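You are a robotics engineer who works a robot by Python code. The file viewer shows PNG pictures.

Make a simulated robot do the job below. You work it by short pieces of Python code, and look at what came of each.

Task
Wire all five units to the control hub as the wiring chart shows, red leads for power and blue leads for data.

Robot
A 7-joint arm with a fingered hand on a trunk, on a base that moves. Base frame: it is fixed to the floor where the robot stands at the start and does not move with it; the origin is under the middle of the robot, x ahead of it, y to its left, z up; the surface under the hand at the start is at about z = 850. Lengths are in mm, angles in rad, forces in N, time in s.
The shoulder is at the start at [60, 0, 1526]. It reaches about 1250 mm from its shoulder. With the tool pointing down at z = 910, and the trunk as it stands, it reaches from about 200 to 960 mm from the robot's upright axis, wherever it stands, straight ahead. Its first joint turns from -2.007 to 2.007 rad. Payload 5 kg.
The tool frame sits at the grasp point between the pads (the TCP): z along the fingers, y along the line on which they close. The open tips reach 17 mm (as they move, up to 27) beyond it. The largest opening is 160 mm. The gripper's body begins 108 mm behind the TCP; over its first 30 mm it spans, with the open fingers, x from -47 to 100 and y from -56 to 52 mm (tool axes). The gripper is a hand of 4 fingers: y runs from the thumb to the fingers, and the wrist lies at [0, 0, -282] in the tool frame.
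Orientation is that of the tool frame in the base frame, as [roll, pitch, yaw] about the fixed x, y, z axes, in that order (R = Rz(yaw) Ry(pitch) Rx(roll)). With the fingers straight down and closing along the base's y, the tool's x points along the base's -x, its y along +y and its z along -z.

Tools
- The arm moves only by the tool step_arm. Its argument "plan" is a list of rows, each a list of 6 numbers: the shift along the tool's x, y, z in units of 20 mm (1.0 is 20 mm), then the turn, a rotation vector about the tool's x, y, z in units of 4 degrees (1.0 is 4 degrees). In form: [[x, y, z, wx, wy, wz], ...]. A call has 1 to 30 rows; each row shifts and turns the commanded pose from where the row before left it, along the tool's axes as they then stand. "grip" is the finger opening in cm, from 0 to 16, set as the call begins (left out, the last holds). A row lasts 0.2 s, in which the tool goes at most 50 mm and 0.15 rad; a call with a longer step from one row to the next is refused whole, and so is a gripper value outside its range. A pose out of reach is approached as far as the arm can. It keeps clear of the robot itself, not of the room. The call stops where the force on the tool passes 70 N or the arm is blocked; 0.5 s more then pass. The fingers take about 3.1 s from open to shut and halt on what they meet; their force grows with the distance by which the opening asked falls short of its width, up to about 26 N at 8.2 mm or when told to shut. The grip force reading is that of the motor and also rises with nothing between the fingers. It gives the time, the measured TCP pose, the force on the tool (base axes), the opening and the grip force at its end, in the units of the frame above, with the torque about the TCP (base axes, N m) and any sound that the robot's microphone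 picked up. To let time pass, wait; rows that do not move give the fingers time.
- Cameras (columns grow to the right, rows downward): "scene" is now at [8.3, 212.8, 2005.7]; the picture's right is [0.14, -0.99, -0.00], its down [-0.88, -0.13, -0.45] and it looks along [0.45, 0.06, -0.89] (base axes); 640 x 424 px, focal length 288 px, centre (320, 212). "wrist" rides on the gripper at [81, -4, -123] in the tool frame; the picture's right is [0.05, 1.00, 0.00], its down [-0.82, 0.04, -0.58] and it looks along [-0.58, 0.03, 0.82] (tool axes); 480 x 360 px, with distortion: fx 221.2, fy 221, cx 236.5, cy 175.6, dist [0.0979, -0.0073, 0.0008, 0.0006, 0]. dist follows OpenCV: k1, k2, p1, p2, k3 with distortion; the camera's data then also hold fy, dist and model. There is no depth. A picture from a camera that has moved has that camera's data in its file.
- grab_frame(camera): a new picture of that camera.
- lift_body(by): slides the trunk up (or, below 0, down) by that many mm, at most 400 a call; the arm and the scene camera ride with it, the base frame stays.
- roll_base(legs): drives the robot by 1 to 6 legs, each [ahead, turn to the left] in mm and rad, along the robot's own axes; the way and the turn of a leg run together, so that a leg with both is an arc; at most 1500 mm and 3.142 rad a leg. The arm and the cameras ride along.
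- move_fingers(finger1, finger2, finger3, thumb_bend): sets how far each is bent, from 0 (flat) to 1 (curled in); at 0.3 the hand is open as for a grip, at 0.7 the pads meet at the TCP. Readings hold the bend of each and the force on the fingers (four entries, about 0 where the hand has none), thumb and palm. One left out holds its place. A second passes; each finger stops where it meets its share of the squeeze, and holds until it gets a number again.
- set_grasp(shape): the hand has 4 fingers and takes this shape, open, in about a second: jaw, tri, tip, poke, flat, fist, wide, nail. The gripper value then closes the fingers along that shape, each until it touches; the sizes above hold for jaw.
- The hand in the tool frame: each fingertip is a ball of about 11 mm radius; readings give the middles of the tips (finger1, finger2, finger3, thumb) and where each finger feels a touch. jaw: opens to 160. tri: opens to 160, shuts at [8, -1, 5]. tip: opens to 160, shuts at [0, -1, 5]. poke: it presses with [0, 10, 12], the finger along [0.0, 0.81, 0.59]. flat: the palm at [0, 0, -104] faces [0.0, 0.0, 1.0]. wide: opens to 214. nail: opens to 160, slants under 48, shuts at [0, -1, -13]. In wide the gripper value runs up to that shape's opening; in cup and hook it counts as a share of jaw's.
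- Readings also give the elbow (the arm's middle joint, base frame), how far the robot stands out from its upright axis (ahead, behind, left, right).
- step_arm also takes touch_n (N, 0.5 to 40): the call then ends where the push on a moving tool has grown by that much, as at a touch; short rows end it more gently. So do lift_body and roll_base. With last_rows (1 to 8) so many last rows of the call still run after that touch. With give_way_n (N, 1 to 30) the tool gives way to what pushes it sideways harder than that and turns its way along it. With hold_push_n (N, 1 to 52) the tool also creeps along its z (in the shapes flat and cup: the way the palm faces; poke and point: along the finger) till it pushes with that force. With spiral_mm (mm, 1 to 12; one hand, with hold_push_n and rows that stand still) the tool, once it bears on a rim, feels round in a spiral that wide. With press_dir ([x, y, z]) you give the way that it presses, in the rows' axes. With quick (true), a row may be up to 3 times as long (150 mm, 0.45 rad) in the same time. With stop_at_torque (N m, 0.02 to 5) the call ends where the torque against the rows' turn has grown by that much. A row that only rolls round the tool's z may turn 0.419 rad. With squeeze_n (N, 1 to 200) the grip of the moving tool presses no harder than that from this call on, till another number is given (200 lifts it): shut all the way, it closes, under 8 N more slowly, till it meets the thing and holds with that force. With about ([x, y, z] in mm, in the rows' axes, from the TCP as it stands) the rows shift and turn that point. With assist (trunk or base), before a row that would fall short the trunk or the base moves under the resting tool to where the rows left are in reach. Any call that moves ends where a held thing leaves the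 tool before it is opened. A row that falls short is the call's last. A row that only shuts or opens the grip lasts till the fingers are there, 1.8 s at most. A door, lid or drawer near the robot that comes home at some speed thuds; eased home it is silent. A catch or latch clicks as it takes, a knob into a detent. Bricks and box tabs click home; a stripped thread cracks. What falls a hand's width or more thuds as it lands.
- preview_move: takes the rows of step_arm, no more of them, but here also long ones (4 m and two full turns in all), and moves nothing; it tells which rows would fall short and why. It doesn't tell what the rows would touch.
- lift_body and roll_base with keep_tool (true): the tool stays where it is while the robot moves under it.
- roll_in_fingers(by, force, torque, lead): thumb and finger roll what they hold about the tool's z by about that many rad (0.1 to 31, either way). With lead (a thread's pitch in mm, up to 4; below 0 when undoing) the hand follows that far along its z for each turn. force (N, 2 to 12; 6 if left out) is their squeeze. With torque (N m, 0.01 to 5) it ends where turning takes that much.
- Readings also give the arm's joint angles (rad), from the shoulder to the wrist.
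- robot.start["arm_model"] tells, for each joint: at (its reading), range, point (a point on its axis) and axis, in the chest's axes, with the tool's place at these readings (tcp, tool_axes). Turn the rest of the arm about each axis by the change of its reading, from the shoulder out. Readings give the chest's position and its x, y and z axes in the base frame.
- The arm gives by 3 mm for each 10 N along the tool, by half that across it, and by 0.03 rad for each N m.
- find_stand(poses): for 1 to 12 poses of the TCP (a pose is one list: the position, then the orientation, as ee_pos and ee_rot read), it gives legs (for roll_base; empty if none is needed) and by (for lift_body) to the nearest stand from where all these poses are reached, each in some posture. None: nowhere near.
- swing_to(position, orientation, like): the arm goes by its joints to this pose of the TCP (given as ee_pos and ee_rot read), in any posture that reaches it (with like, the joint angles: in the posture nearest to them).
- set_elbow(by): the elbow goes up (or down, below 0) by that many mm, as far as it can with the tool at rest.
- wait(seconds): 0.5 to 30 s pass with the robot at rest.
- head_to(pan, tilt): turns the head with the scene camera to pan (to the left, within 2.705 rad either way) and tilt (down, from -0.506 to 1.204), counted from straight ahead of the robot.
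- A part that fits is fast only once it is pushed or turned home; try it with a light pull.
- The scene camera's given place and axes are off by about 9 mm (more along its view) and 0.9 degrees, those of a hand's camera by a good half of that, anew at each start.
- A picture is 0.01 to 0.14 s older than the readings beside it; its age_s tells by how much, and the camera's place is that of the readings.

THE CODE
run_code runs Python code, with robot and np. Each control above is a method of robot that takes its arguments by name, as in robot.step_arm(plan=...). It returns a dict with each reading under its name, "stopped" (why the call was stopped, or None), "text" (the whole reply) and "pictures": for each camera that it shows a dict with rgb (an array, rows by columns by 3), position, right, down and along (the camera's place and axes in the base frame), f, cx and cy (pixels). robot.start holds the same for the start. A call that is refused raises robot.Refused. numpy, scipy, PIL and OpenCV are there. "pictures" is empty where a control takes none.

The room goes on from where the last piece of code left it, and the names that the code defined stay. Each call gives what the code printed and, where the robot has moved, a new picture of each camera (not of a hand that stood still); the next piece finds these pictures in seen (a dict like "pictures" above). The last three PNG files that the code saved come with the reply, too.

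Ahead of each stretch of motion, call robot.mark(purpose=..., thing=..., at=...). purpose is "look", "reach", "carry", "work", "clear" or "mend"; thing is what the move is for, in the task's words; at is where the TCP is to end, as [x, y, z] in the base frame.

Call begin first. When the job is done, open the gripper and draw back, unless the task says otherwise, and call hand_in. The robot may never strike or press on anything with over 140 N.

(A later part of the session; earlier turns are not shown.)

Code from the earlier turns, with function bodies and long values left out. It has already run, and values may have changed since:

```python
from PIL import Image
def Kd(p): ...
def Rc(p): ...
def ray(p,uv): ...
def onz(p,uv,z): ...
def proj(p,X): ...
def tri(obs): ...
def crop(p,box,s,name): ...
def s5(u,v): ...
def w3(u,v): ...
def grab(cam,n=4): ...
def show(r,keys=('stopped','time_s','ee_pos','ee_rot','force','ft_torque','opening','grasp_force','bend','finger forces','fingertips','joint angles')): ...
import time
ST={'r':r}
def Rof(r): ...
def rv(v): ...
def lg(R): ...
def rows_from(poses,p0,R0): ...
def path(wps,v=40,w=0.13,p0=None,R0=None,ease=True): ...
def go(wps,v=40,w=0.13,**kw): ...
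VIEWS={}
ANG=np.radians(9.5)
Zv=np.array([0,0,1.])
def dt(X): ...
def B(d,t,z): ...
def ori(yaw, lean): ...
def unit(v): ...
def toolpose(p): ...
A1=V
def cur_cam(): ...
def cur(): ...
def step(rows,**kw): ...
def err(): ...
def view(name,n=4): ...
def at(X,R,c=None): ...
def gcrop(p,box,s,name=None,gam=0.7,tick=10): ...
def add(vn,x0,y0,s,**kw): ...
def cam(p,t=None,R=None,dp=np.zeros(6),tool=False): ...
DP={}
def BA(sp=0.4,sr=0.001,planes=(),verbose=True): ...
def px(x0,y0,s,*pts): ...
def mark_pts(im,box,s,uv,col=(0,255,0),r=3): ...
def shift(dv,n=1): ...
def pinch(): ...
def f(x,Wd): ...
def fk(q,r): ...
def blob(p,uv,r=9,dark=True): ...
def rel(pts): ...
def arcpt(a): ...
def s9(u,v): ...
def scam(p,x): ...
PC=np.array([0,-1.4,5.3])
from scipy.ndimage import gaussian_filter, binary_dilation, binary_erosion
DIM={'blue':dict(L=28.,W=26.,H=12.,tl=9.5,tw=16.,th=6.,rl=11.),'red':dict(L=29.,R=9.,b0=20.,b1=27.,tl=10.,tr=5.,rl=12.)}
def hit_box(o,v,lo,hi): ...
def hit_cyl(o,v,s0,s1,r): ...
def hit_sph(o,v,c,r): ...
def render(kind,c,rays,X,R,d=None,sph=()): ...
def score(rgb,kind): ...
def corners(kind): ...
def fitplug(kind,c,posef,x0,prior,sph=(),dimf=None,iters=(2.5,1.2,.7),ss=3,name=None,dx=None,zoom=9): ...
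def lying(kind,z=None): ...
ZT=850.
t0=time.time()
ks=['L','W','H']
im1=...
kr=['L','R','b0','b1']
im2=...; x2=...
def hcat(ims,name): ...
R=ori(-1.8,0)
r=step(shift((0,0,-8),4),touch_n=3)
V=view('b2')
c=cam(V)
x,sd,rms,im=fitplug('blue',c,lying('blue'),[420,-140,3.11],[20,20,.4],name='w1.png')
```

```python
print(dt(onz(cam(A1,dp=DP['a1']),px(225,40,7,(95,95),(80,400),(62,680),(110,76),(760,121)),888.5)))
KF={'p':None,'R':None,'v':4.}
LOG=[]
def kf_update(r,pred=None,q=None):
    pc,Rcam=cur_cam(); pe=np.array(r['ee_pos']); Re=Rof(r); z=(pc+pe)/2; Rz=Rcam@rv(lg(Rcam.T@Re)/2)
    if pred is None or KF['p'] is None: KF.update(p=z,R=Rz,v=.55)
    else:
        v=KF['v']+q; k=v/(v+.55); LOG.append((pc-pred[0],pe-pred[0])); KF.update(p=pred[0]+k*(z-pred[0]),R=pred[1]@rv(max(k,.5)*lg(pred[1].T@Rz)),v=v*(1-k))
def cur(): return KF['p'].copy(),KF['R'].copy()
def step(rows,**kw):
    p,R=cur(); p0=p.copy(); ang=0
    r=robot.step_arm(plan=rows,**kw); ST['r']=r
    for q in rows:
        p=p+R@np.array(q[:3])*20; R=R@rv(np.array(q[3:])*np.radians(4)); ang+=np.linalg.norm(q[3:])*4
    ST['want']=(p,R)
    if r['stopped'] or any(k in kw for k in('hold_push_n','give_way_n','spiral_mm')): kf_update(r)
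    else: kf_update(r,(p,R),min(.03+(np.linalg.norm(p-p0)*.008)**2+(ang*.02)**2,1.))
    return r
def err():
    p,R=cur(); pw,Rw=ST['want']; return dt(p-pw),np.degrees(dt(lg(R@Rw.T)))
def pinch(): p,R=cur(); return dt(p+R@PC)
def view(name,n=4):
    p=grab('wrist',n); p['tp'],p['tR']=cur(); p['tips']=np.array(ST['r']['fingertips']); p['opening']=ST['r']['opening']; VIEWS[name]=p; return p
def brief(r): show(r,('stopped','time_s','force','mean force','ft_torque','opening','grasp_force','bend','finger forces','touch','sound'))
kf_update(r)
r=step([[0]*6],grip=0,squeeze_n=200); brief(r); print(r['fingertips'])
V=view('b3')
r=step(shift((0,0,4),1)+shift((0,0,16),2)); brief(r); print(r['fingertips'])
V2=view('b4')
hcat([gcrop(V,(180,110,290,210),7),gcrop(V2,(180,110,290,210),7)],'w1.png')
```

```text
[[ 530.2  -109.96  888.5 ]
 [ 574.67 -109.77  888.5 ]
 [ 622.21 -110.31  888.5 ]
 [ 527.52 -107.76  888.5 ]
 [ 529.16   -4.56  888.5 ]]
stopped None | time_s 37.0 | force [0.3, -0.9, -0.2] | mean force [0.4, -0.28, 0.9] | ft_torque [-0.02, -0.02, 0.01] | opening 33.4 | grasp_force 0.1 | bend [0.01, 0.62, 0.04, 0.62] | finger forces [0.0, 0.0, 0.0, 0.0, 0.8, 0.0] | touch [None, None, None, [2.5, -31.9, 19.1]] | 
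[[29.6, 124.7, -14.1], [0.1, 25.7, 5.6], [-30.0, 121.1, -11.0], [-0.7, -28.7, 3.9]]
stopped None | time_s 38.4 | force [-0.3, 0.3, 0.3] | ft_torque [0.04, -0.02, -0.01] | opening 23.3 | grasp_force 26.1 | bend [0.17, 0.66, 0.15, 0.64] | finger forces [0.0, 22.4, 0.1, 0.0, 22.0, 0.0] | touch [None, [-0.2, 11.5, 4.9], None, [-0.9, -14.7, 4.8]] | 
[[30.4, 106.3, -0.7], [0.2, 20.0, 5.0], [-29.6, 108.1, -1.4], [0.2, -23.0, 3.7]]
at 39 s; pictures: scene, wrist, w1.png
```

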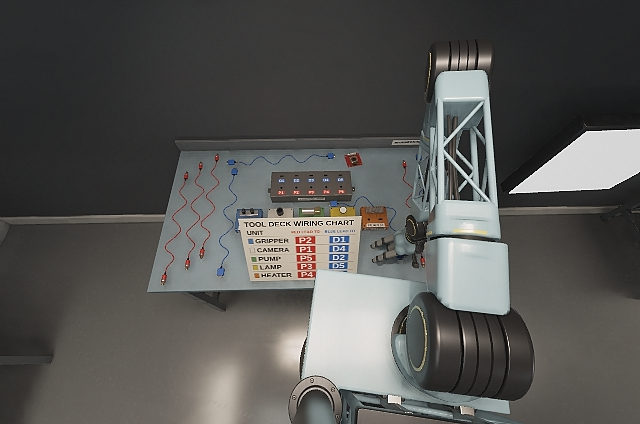

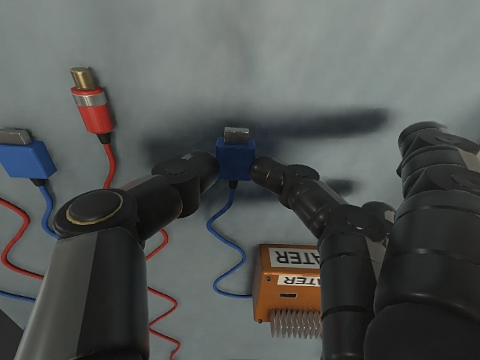

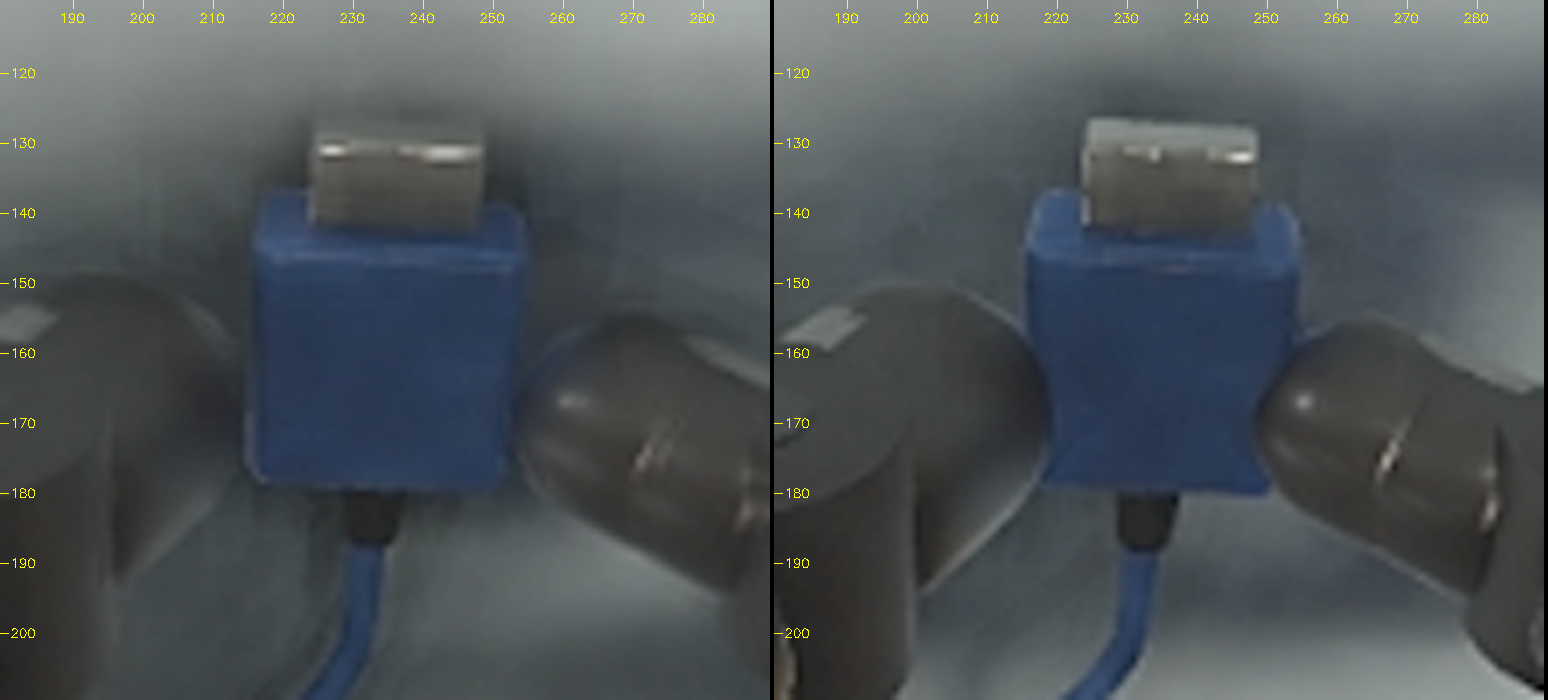

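```python
def tips_sph(p): return [(p['tips'][1],10.),(p['tips'][3],12.)]
def inhand(x):
    # x: a (rad, tip direction from tool z toward +x), s_p (pinch from rear), n_p (pinch above the axis), y, yaw, roll
    a=x[0]; es=np.array([np.sin(a),0,np.cos(a)]); en=np.array([np.cos(a),0,-np.sin(a)]); R=np.stack([es,np.cross(en,es),en],1)@rv(np.array([x[5],0,x[4]]))
    return np.array([0,x[3],4.4])-R@np.array([x[1],0,x[2]]),R
def fit_hand(kind,V,x0,prior=(.3,3,2.5,2,.08,.06),**kw):
    return fitplug(kind,cam(V,tool=True),inhand,x0,prior,sph=tips_sph(V),name='',**kw)
x,sd,rms,im=fit_hand('blue',V2,[np.pi/2,10,7,-1.5,0,0],prior=(.05,3,4,2,.08,.06)); print(x,sd,rms); Image.fromarray(im).save('w1.png')
```

```text
[ 1.53 10.66  8.37 -0.26  0.   -0.03] [0.01 0.15 0.31 0.11 0.01 0.01] 0.045879482550847644
at 39 s; pictures: w1.png
```

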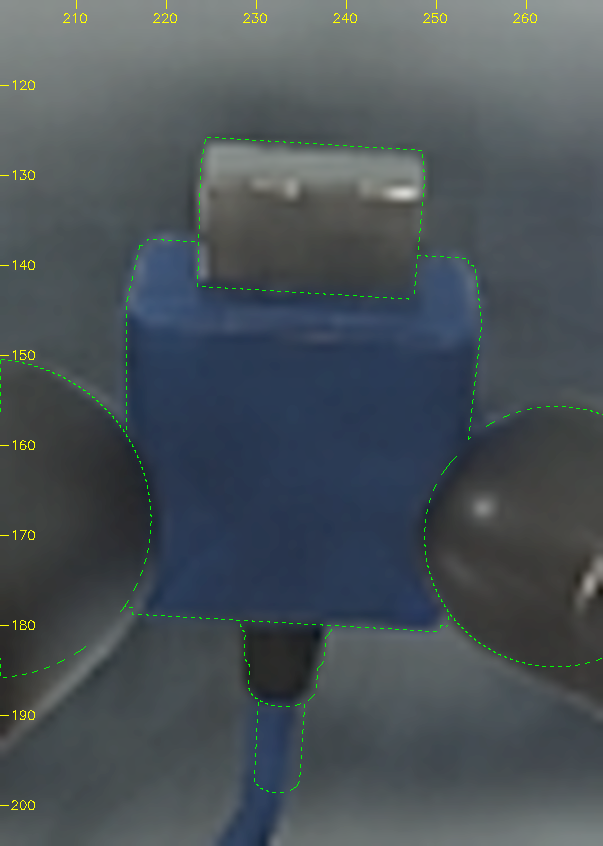

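```python
PC=np.array([0,-0.5,4.4])
robot.mark(purpose='work',thing='blue lead: tip the plug upright',at=list(B(548,-126,882)))
R=ori(90,0)
r=go([at(B(450,-150,925),ori(40,0)),at(B(540,-130,925),R),at(B(546,-126.5,905),R)],v=30,squeeze_n=9); brief(r); print(r['fingertips'],r['joint angles'],err())
V=view('b5')
x,sd,rms,im=fit_hand('blue',V,x,prior=(.1,3,4,2,.08,.06)); print(x,sd,rms)
im2=gcrop(V,(130,90,350,270),5); mark_pts(im2,(130,90),5,proj(cam(V),[B(d,-110,888.5) for d in range(530,630,10)]))
hcat([im,im2],'w1.png')
```

```text
stopped None | time_s 42.0 | force [0.4, -0.2, 0.4] | ft_torque [-0.03, 0.02, -0.04] | opening 22.5 | grasp_force 9.4 | bend [0.27, 0.65, 0.27, 0.64] | finger forces [0.0, 8.1, 0.1, 0.0, 7.8, 0.0] | touch [None, [0.1, 11.6, 5.7], None, [0.0, -14.5, 6.0]] | 
[[29.7, 95.0, 4.4], [0.0, 19.7, 6.0], [-30.5, 93.7, 4.3], [0.1, -24.3, 4.2]] [-0.188, 1.272, -0.269, 1.962, -1.274, -0.269, -1.93] (array([ 0.52,  0.15, -1.46]), array([ 0.06,  0.1 , -0.2 ]))
[ 1.48 10.09  9.57 -0.04  0.01 -0.03] [0.01 0.12 0.25 0.11 0.01 0.01] 0.059788569939580524
at 42 s; pictures: scene, wrist, w1.png
```

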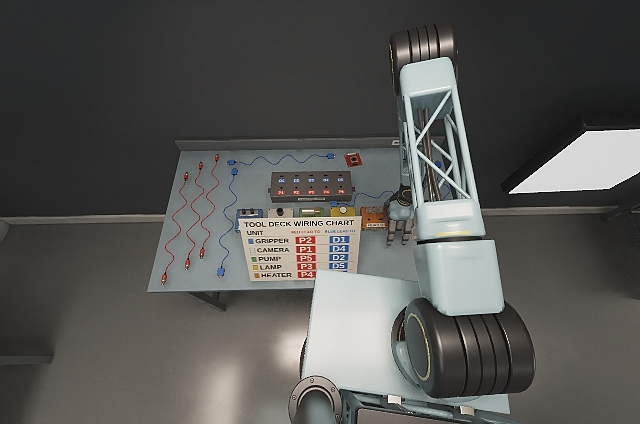

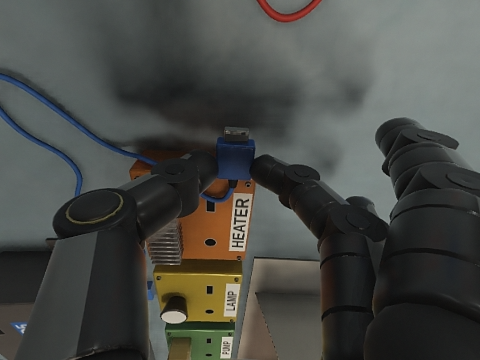

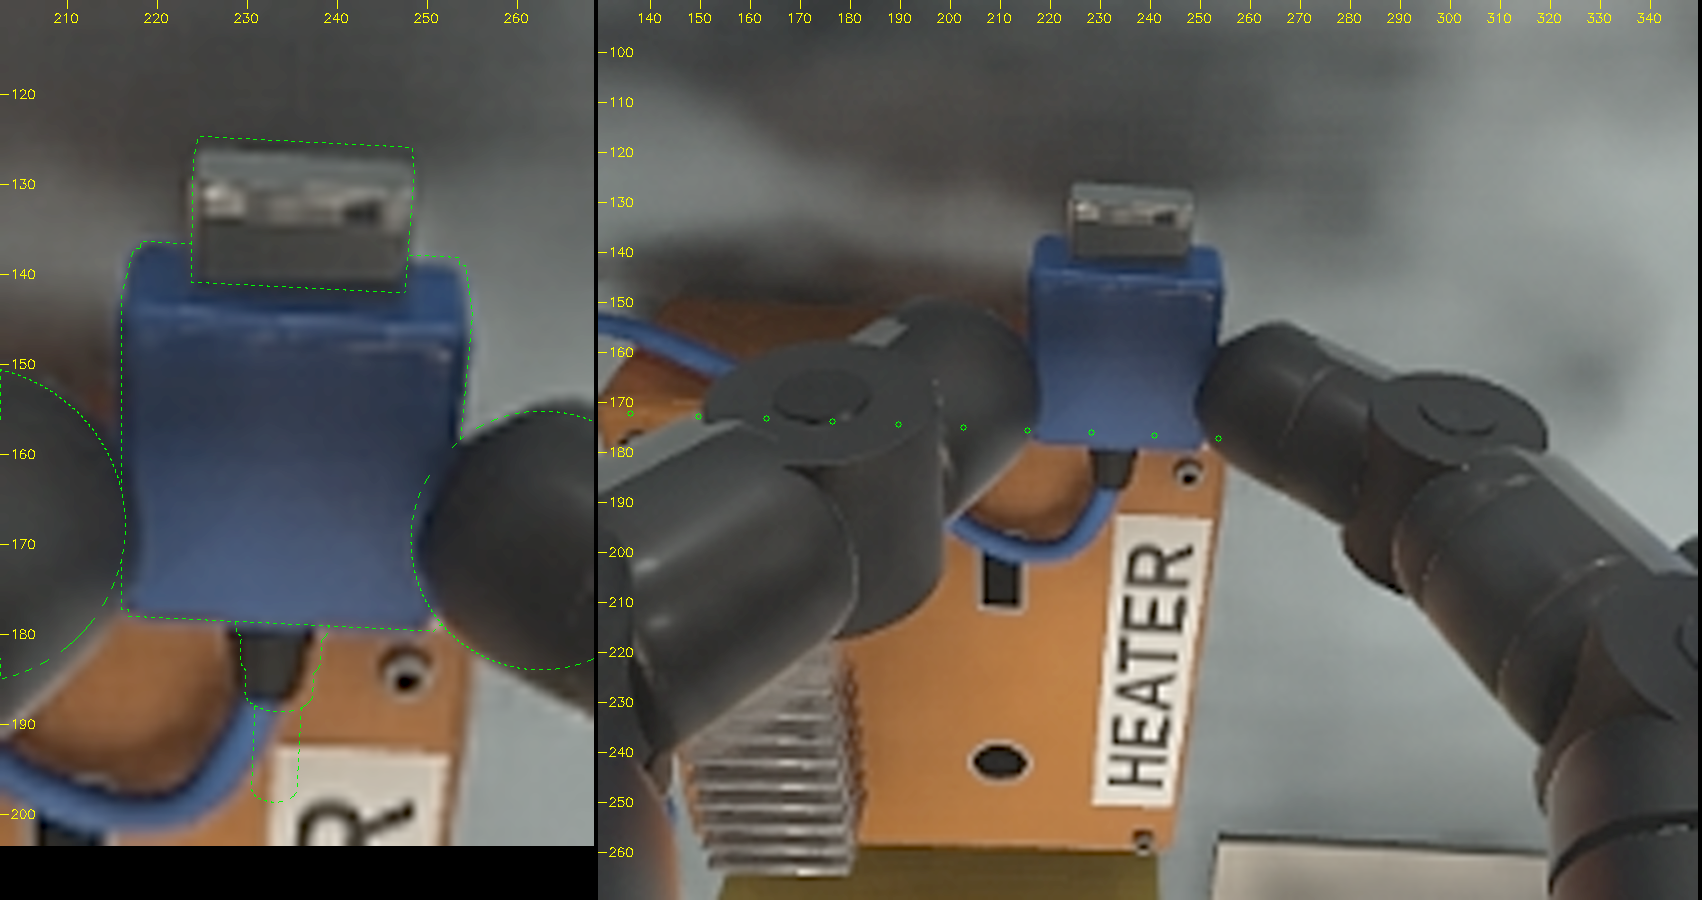

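```python
r=step(shift((0,0,-12),4),touch_n=12); brief(r); print(r['fingertips'],pinch())
V=view('b6')
x,sd,rms,im=fit_hand('blue',V,[1.2,10,8,0,0,0],prior=(.4,3,4,2,.08,.06)); print(np.degrees(x[0]),x,sd,rms)
hcat([im,gcrop(V,(170,100,300,230),6)],'w1.png')
```

```text
stopped None | time_s 43.2 | force [1.5, -1.2, 3.2] | ft_torque [0.05, 0.03, -0.02] | opening 22.9 | grasp_force 9.2 | bend [0.27, 0.65, 0.27, 0.64] | finger forces [0.1, 8.2, 0.0, 0.0, 9.2, 0.0] | touch [None, [0.5, 11.5, 5.4], None, [0.1, -13.4, 4.7]] | 
[[29.7, 95.0, 4.4], [0.0, 19.7, 6.0], [-30.5, 93.7, 4.3], [0.1, -24.3, 4.2]] [ 546.74 -126.78  892.11]
72.70028996611744 [ 1.27  8.85  5.8  -0.48 -0.02  0.02] [0.01 0.1  0.32 0.1  0.01 0.02] 0.1591065230770169
at 43 s; pictures: scene, wrist, w1.png
```

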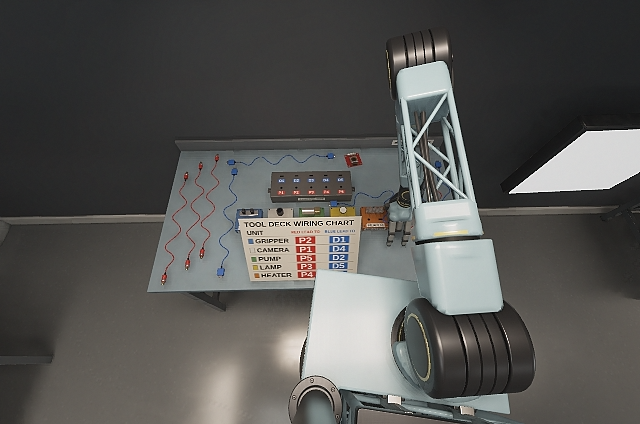

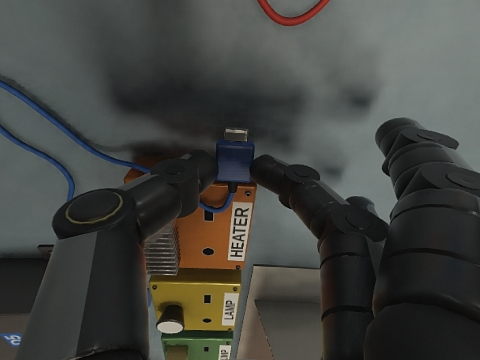

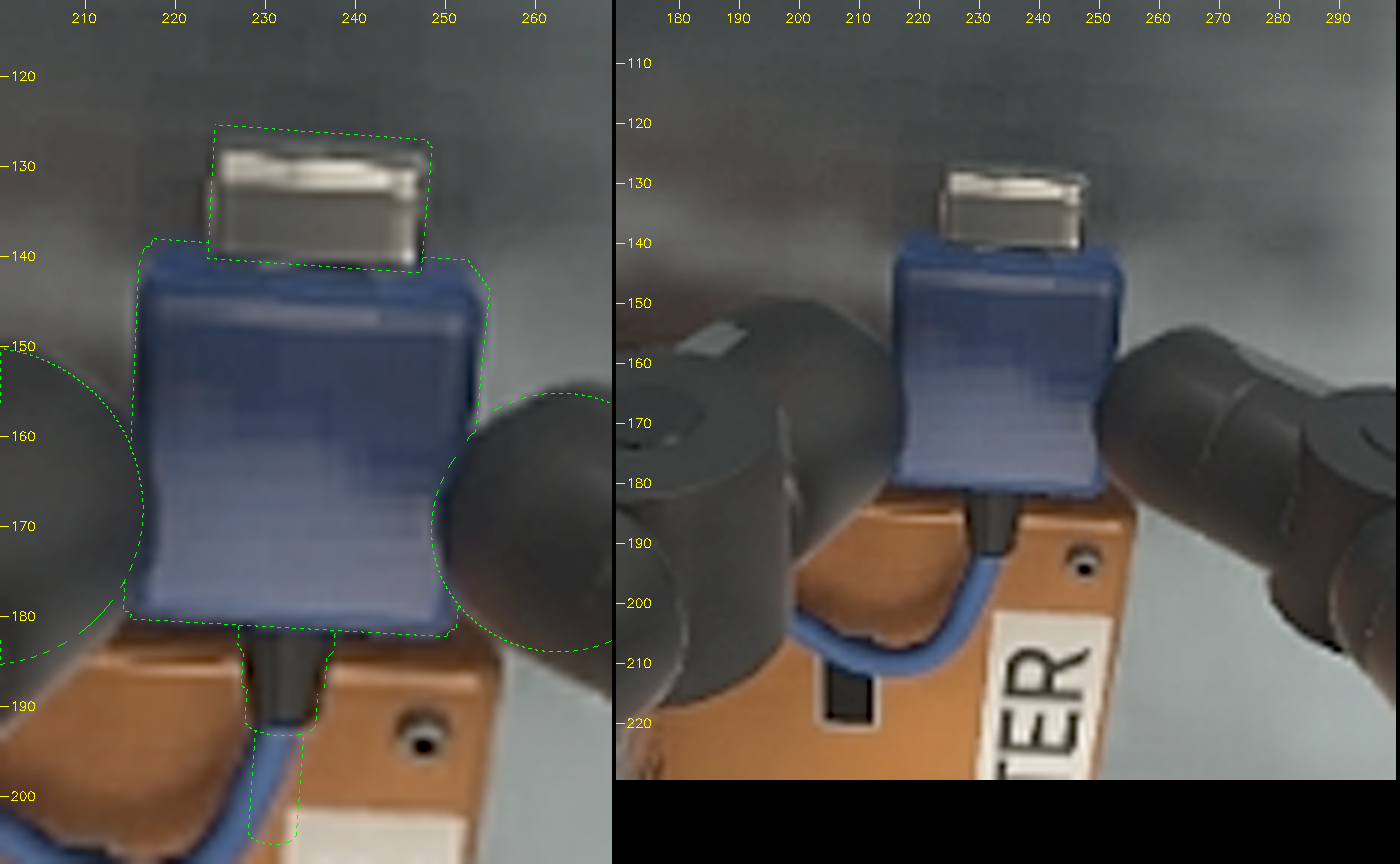

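```python
r=step(rel([B(0,0,-4),B(0,0,-8),B(0,0.5,-11),B(0,1.5,-14)]),touch_n=10); brief(r); print(r['fingertips'],pinch())
V=view('b7')
x,sd,rms,im=fit_hand('blue',V,[0.55,9,6,0,0,0],prior=(.4,3,3,2,.08,.06)); print(np.degrees(x[0]),x,sd,rms)
hcat([im,gcrop(V,(170,100,300,230),6)],'w1.png')
```

```text
stopped None | time_s 44.3 | force [-0.5, -0.9, 1.4] | ft_torque [0.04, 0.02, -0.03] | opening 21.8 | grasp_force 8.9 | bend [0.27, 0.67, 0.27, 0.64] | finger forces [0.1, 5.8, 0.1, 0.0, 5.2, 0.1] | touch [None, [0.0, 12.1, 4.6], None, [-0.4, -13.8, 3.3]] | 
[[29.7, 95.0, 4.4], [1.3, 16.8, 4.7], [-30.5, 93.7, 4.3], [0.6, -22.2, 3.5]] [ 546.29 -125.14  877.81]
36.95884370387568 [0.65 8.37 7.7  0.05 0.03 0.03] [0.01 0.11 0.32 0.15 0.01 0.01] 0.05812723015903696
at 44 s; pictures: scene, wrist, w1.png
```

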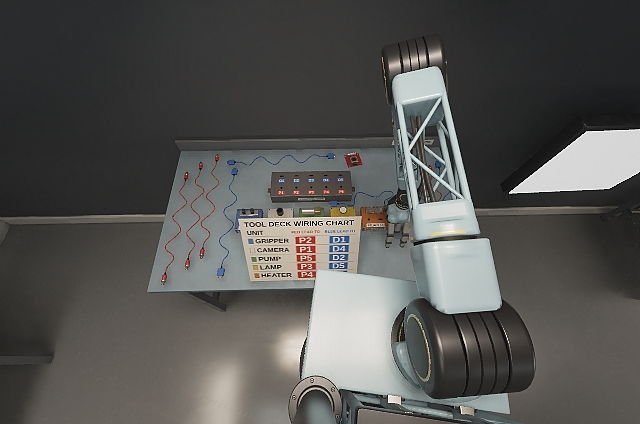

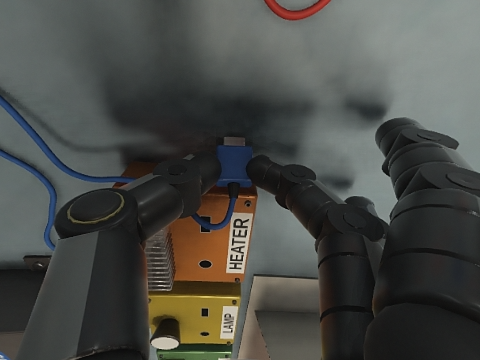

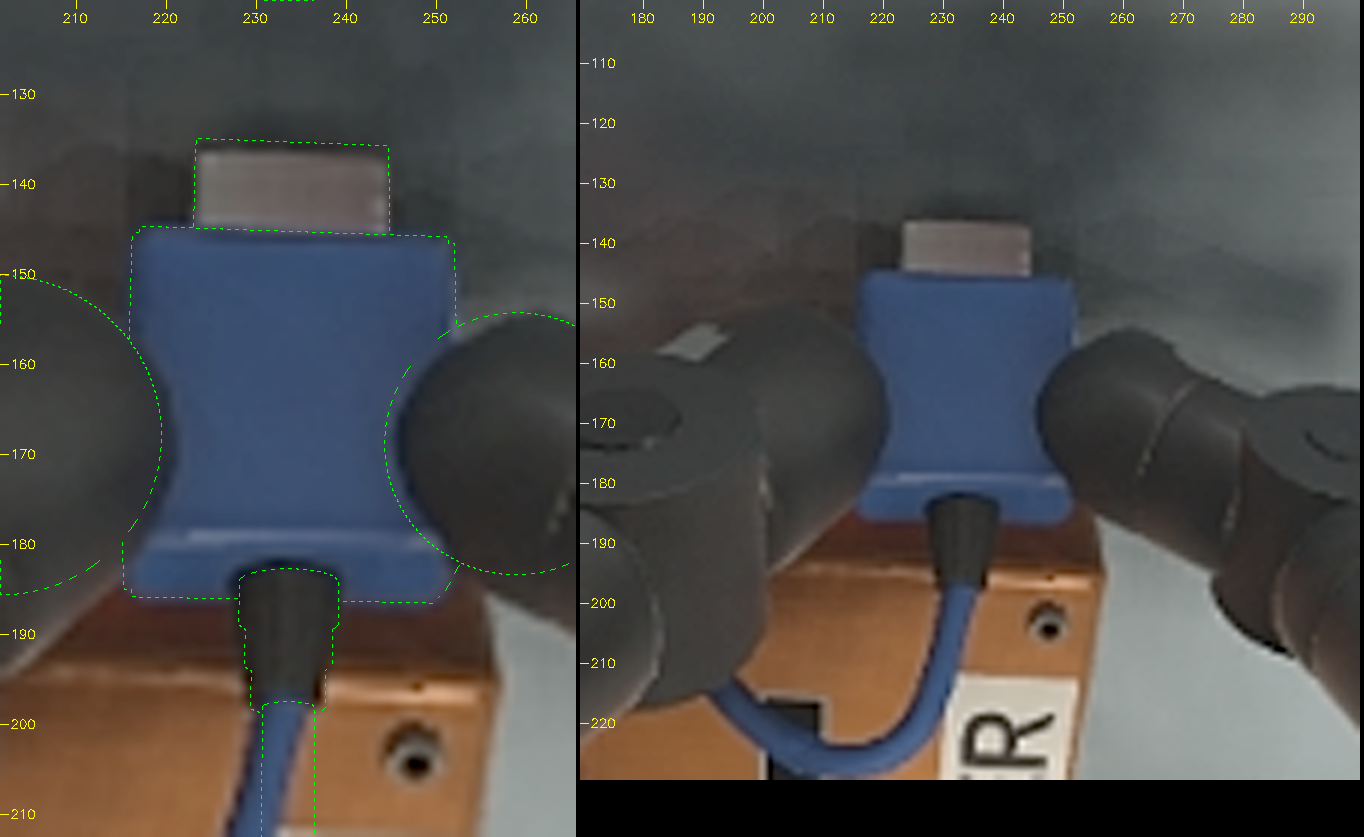

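```python
r=robot.wait(seconds=0.6); ST['r']=r; brief(r); print(r['fingertips'])
V2=view('b8')
hcat([gcrop(V,(190,120,280,210),9),gcrop(V2,(190,120,280,210),9)],'w1.png')
```

```text
stopped None | time_s 44.9 | force [-1.0, -1.0, 0.6] | mean force [-0.21, -1.15, 0.54] | ft_torque [0.02, -0.01, 0.04] | opening 21.8 | grasp_force 8.8 | bend [0.27, 0.67, 0.27, 0.64] | finger forces [0.0, 5.6, 0.1, 0.1, 5.4, 0.1] | touch [None, [-0.5, 12.2, 4.6], None, [0.7, -13.8, 3.6]] | 
[[29.7, 95.0, 4.4], [1.3, 16.8, 4.7], [-30.5, 93.7, 4.3], [0.6, -22.2, 3.5]]
at 45 s; pictures: scene, wrist, w1.png
```

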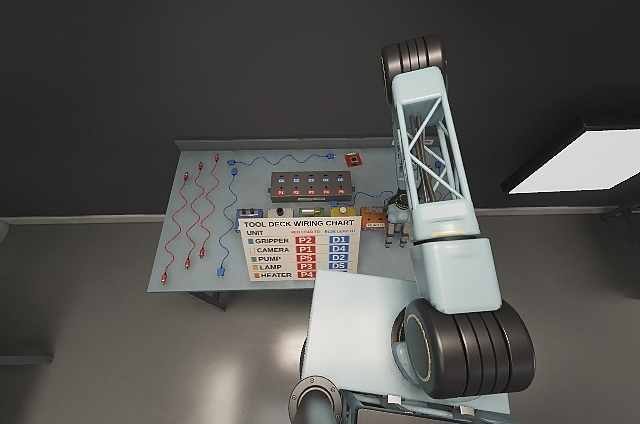

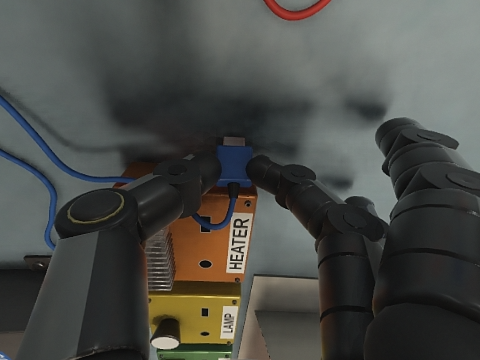

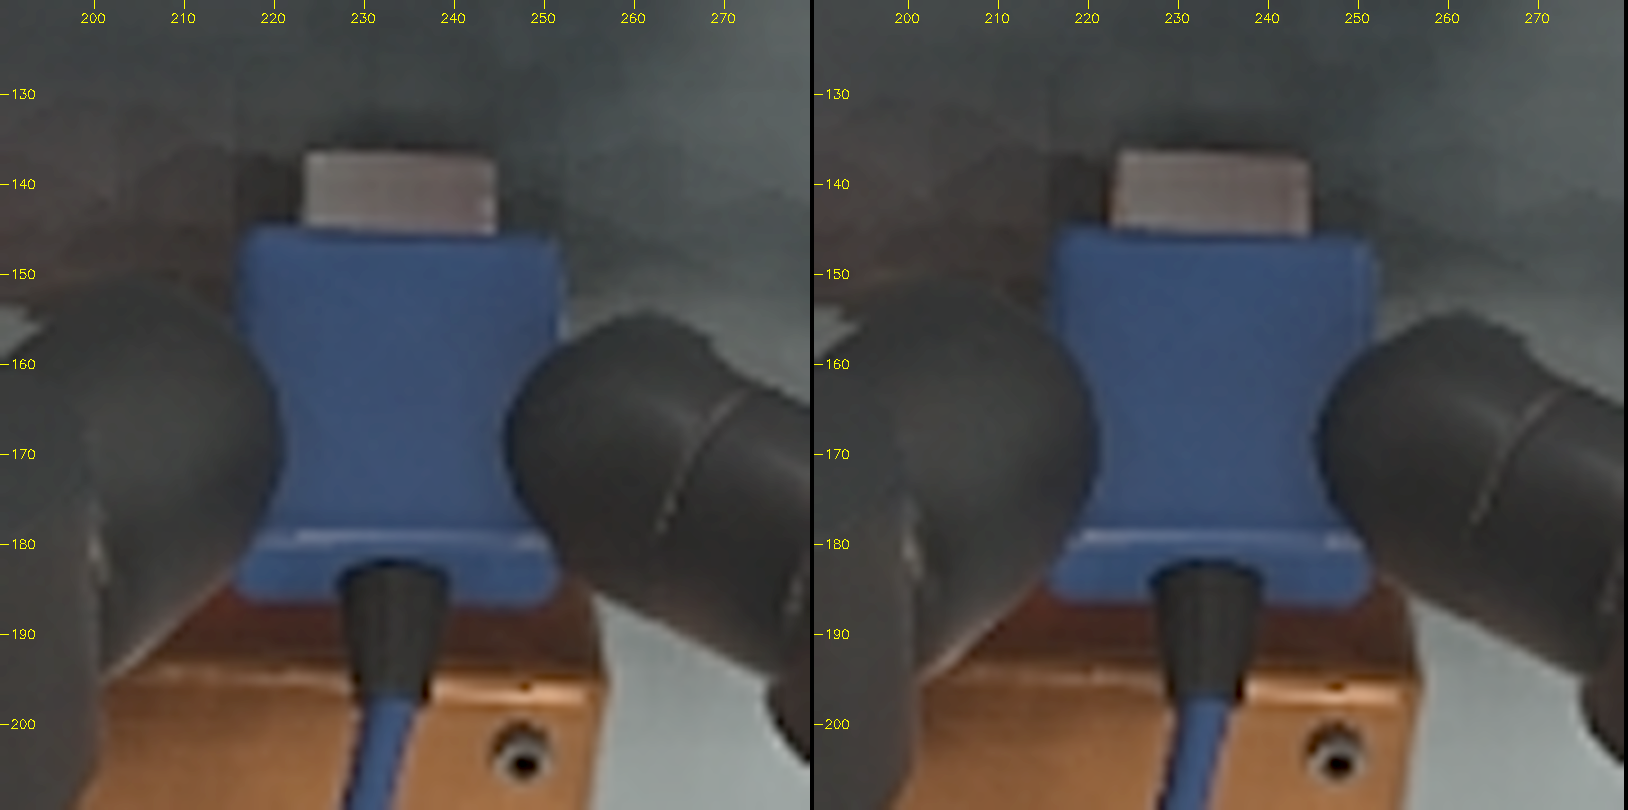

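```python
r=step(rel([B(0,-4,3),B(0,-9,12),B(0,-10,22)]),squeeze_n=200); brief(r); print(r['fingertips'],pinch())
V=view('b9')
x,sd,rms,im=fit_hand('blue',V,[0.6,9,6,0,0,0],prior=(.4,3,3,2,.08,.06)); print(np.degrees(x[0]),x,sd,rms)
hcat([im,gcrop(V,(190,120,280,210),9)],'w1.png')
```

```text
stopped None | time_s 45.8 | force [-0.2, -0.5, -0.3] | ft_torque [0.03, -0.04, 0.0] | opening 19.7 | grasp_force 25.5 | bend [0.27, 0.68, 0.26, 0.65] | finger forces [0.0, 21.6, 0.0, 0.0, 21.7, 0.0] | touch [None, [-0.6, 12.6, 5.4], None, [1.5, -13.3, 3.1]] | 
[[29.2, 94.7, 4.7], [1.3, 16.8, 4.7], [-30.7, 94.0, 3.7], [0.0, -19.7, 3.4]] [ 546.2  -135.03  900.12]
46.350018455171785 [ 0.81  8.57 11.28  0.48  0.02  0.04] [0.01 0.16 0.32 0.23 0.01 0.02] 0.059992261016000886
at 46 s; pictures: scene, wrist, w1.png
```

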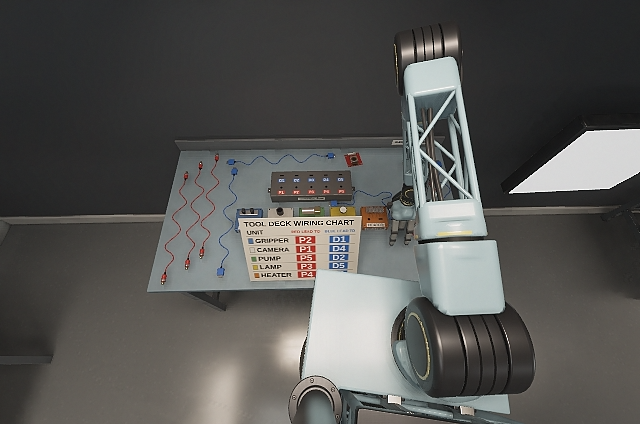

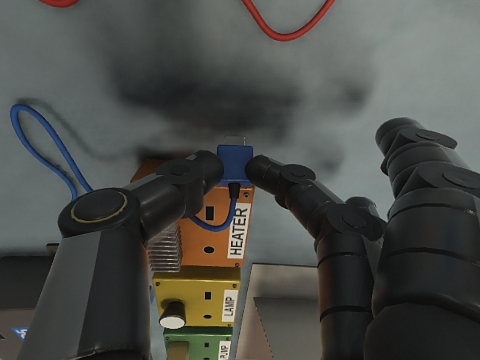

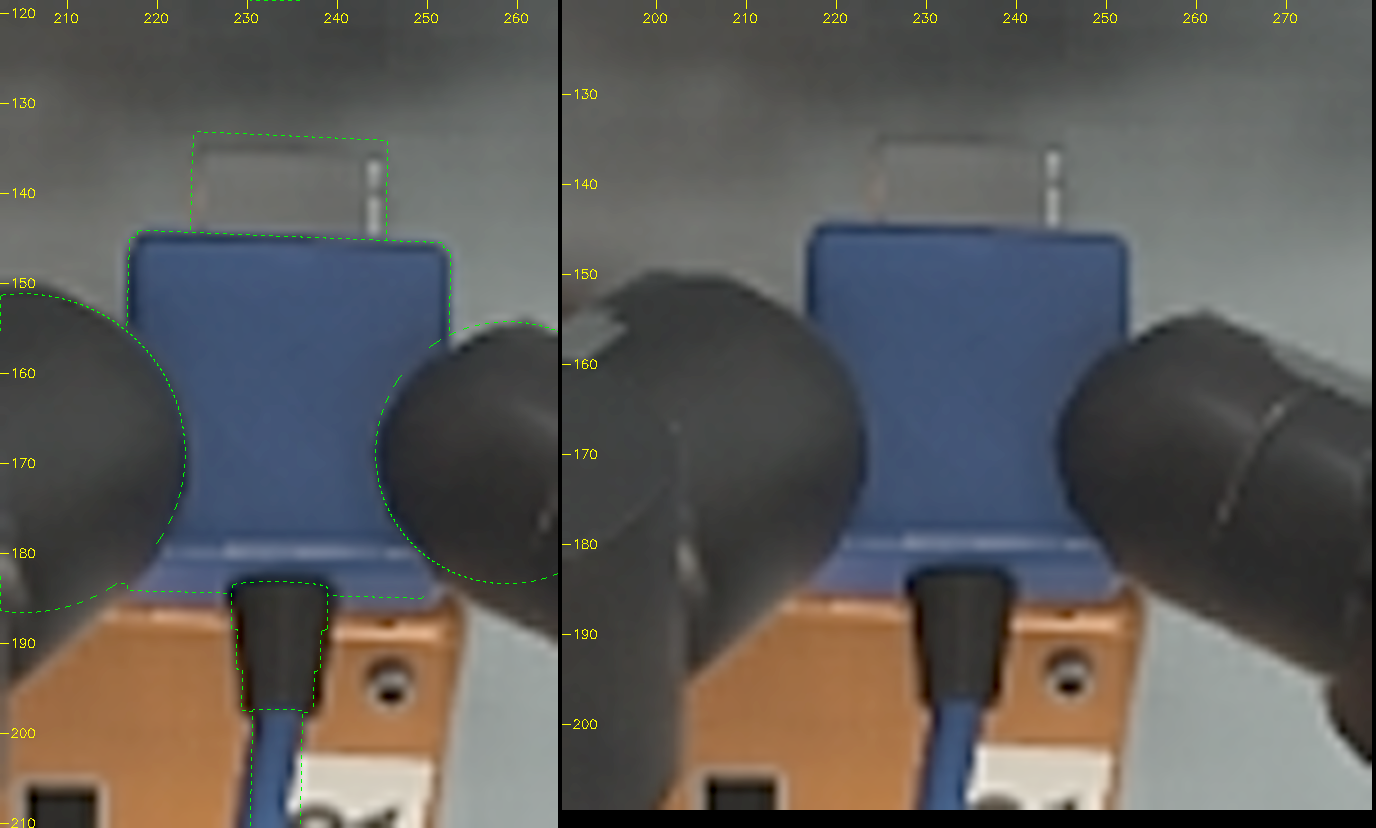

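```python
r=robot.move_fingers(finger1=0.0,finger3=0.0); ST['r']=r; brief(r); print(r['fingertips'],r['shape'])
V2=view('b10')
hcat([gcrop(V,(190,120,280,210),9),gcrop(V2,(190,120,280,210),9)],'w1.png')
```

```text
stopped None | time_s 46.8 | force [0.1, -0.3, -0.7] | mean force [-0.16, 0.11, 0.07] | ft_torque [0.0, 0.03, -0.02] | opening 131.2 | grasp_force 22.0 | bend [0.04, 0.68, 0.02, 0.65] | finger forces [0.0, 21.7, 0.0, 0.0, 21.6, 0.0] | touch [None, [0.0, 12.7, 5.1], None, [-0.1, -12.3, 3.6]] | 
[[30.4, 122.5, -13.4], [1.3, 16.8, 4.7], [-30.0, 124.4, -14.5], [0.0, -19.7, 3.4]] fingers
at 47 s; pictures: scene, wrist, w1.png
```

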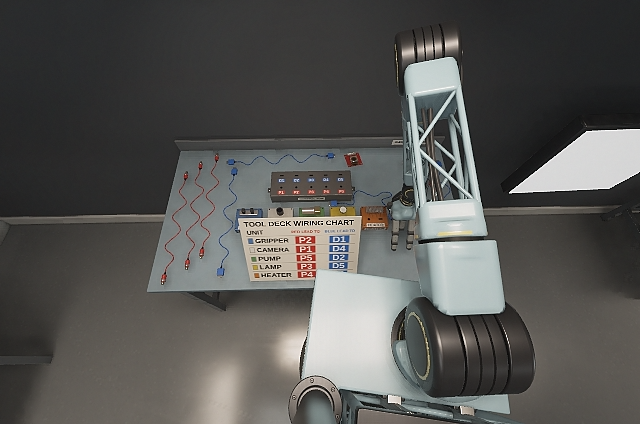

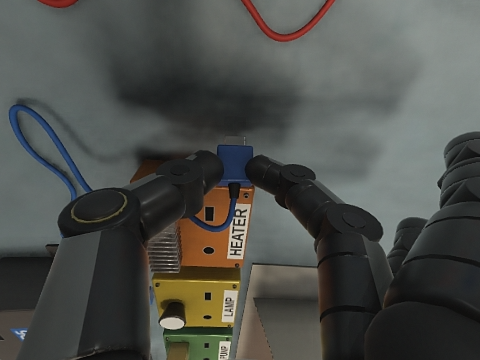

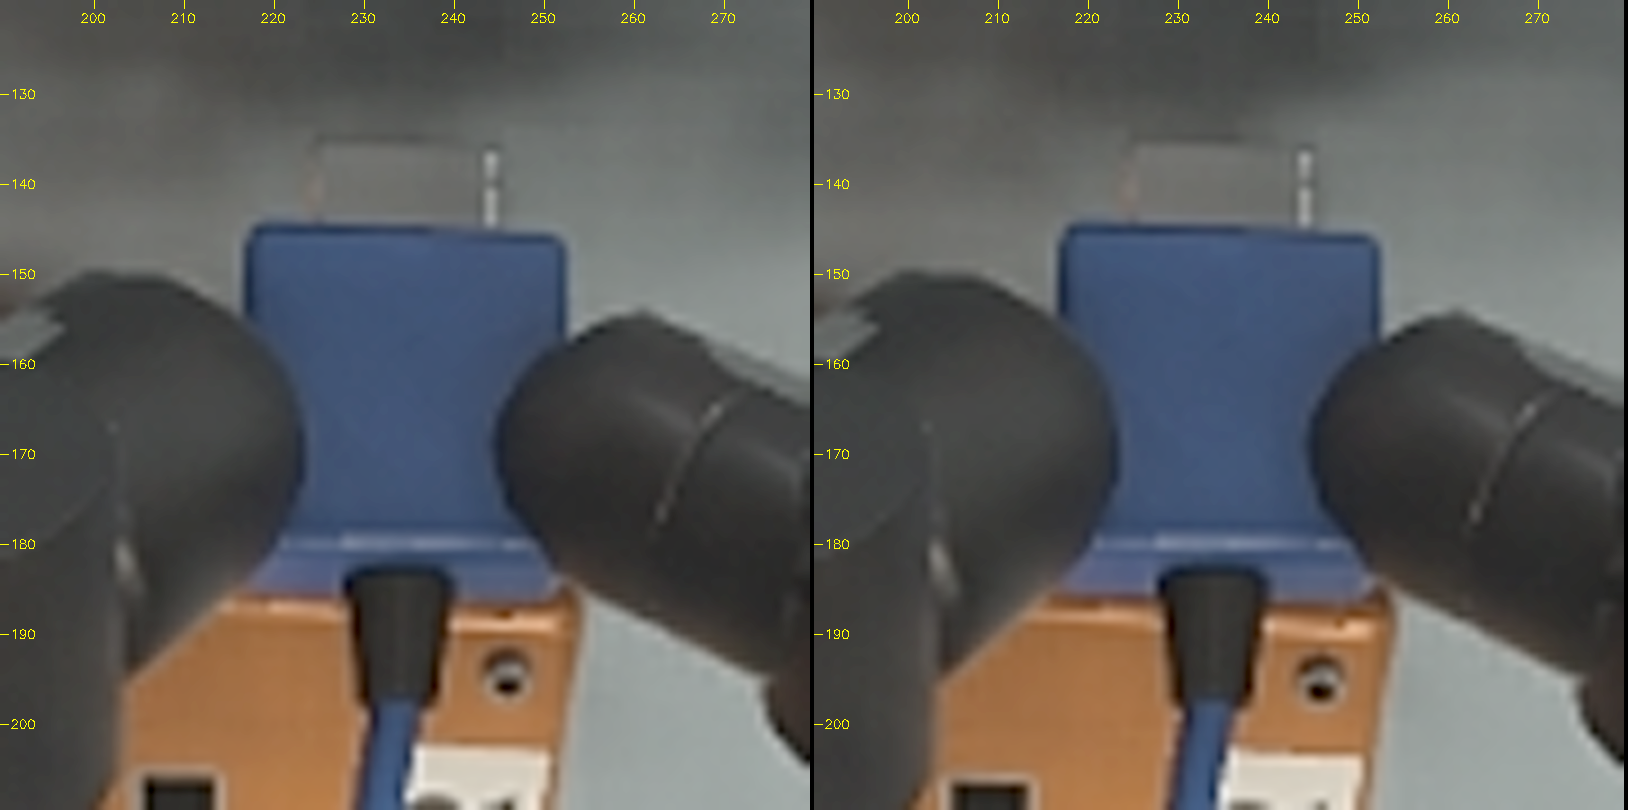

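```python
R=ori(90,30)
r=go([at(B(546,-137,888),R)],v=15,w=.12,squeeze_n=9); brief(r)
r=step(shift((0,0,-16),5),touch_n=5); brief(r); print(pinch(),r['shape'])
V=view('b11'); gcrop(V,(170,100,300,230),7,'w1.png');
```

```text
stopped None | time_s 48.5 | force [-0.2, -1.1, 0.0] | ft_torque [0.01, 0.0, 0.02] | opening 134.3 | grasp_force 9.4 | bend [0.02, 0.67, 0.02, 0.65] | finger forces [0.0, 9.6, 0.0, 0.0, 9.5, 0.0] | touch [None, [-0.2, 12.7, 4.9], None, [-0.2, -12.9, 2.3]] | 
stopped stopped in row 5: the force on the tool changed by as much as was asked; the commanded pose now lies on the row's line, as far along as the tool got | time_s 49.9 | force [0.8, 1.2, 1.2] | ft_torque [0.02, -0.01, 0.0] | opening 134.3 | grasp_force 9.4 | bend [0.02, 0.67, 0.02, 0.65] | finger forces [0.0, 9.4, 0.1, 0.0, 9.7, 0.0] | touch [None, [-0.2, 13.0, 5.1], None, [0.0, -13.4, 2.9]] | 
[ 547.84 -136.69  879.11] fingers
at 50 s; pictures: scene, wrist, w1.png
```

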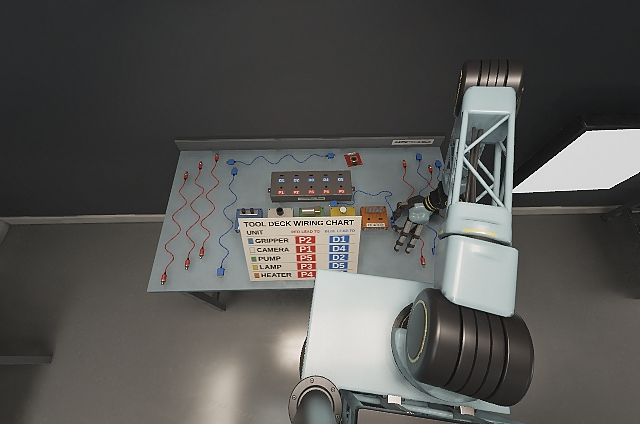

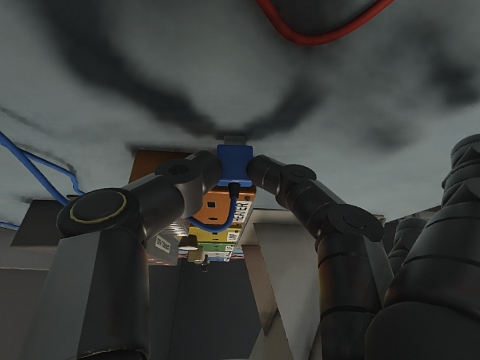

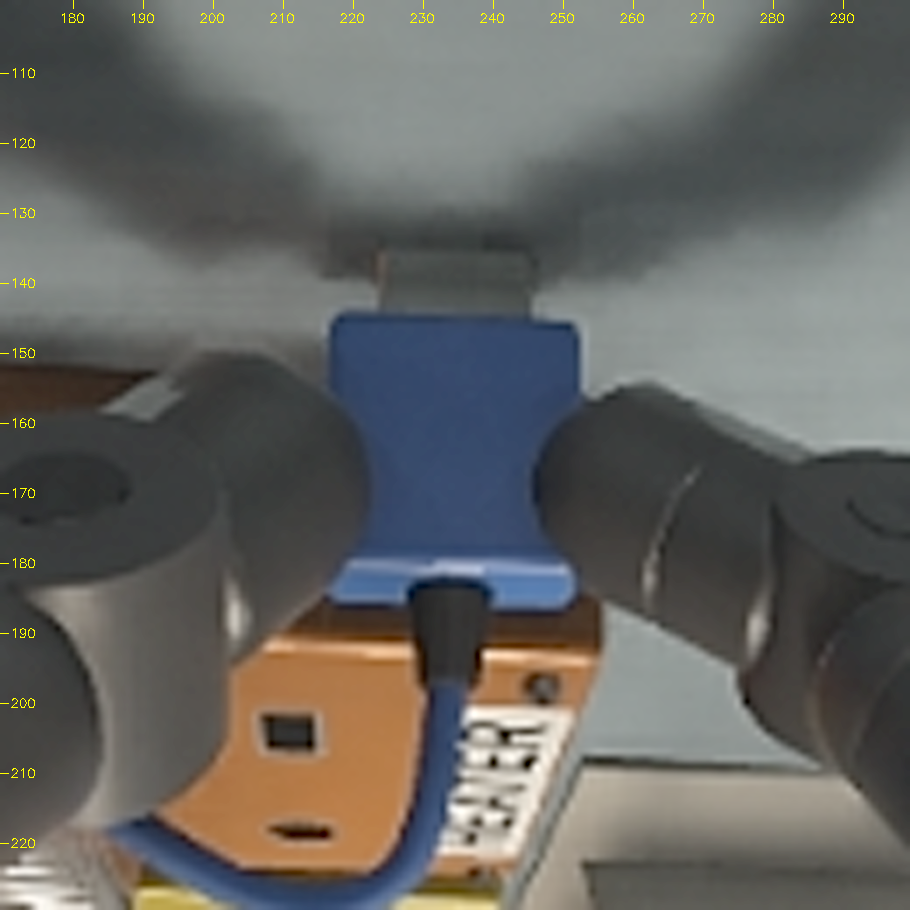

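```python
P0=cur()[0]+cur()[1]@PC
wps=[at(P0+[0,0,-2.2],ori(90,30))]+[at(P0+[0,0,-2.2],ori(90,l)) for l in (27,21,15,9,3,0)]
p0,R0=cur(); r=step(rows_from(wps,p0,R0)+[[0]*6]*2); brief(r); print(pinch())
V=view('b12')
x,sd,rms,im=fit_hand('blue',V,[0.05,9,5.5,0,0,0],prior=(.4,3,1,2,.08,.06)); print(np.degrees(x[0]),x,sd,rms)
hcat([im,gcrop(V,(190,120,280,210),9)],'w1.png')
```

```text
stopped None | time_s 51.9 | force [0.6, 1.4, 3.8] | mean force [0.38, 1.39, 3.8] | ft_torque [0.04, 0.02, -0.01] | opening 134.4 | grasp_force 9.5 | bend [0.02, 0.67, 0.02, 0.65] | finger forces [0.0, 8.7, 0.1, 0.1, 9.5, 0.0] | touch [None, [0.5, 12.2, 4.8], None, [0.1, -13.9, 3.2]] | 
[ 546.58 -136.35  877.36]
14.715494434604288 [ 0.26  7.91  7.8  -0.21  0.    0.02] [0.01 0.25 0.33 0.11 0.01 0.01] 0.10200697751444353
at 52 s; pictures: scene, wrist, w1.png
```

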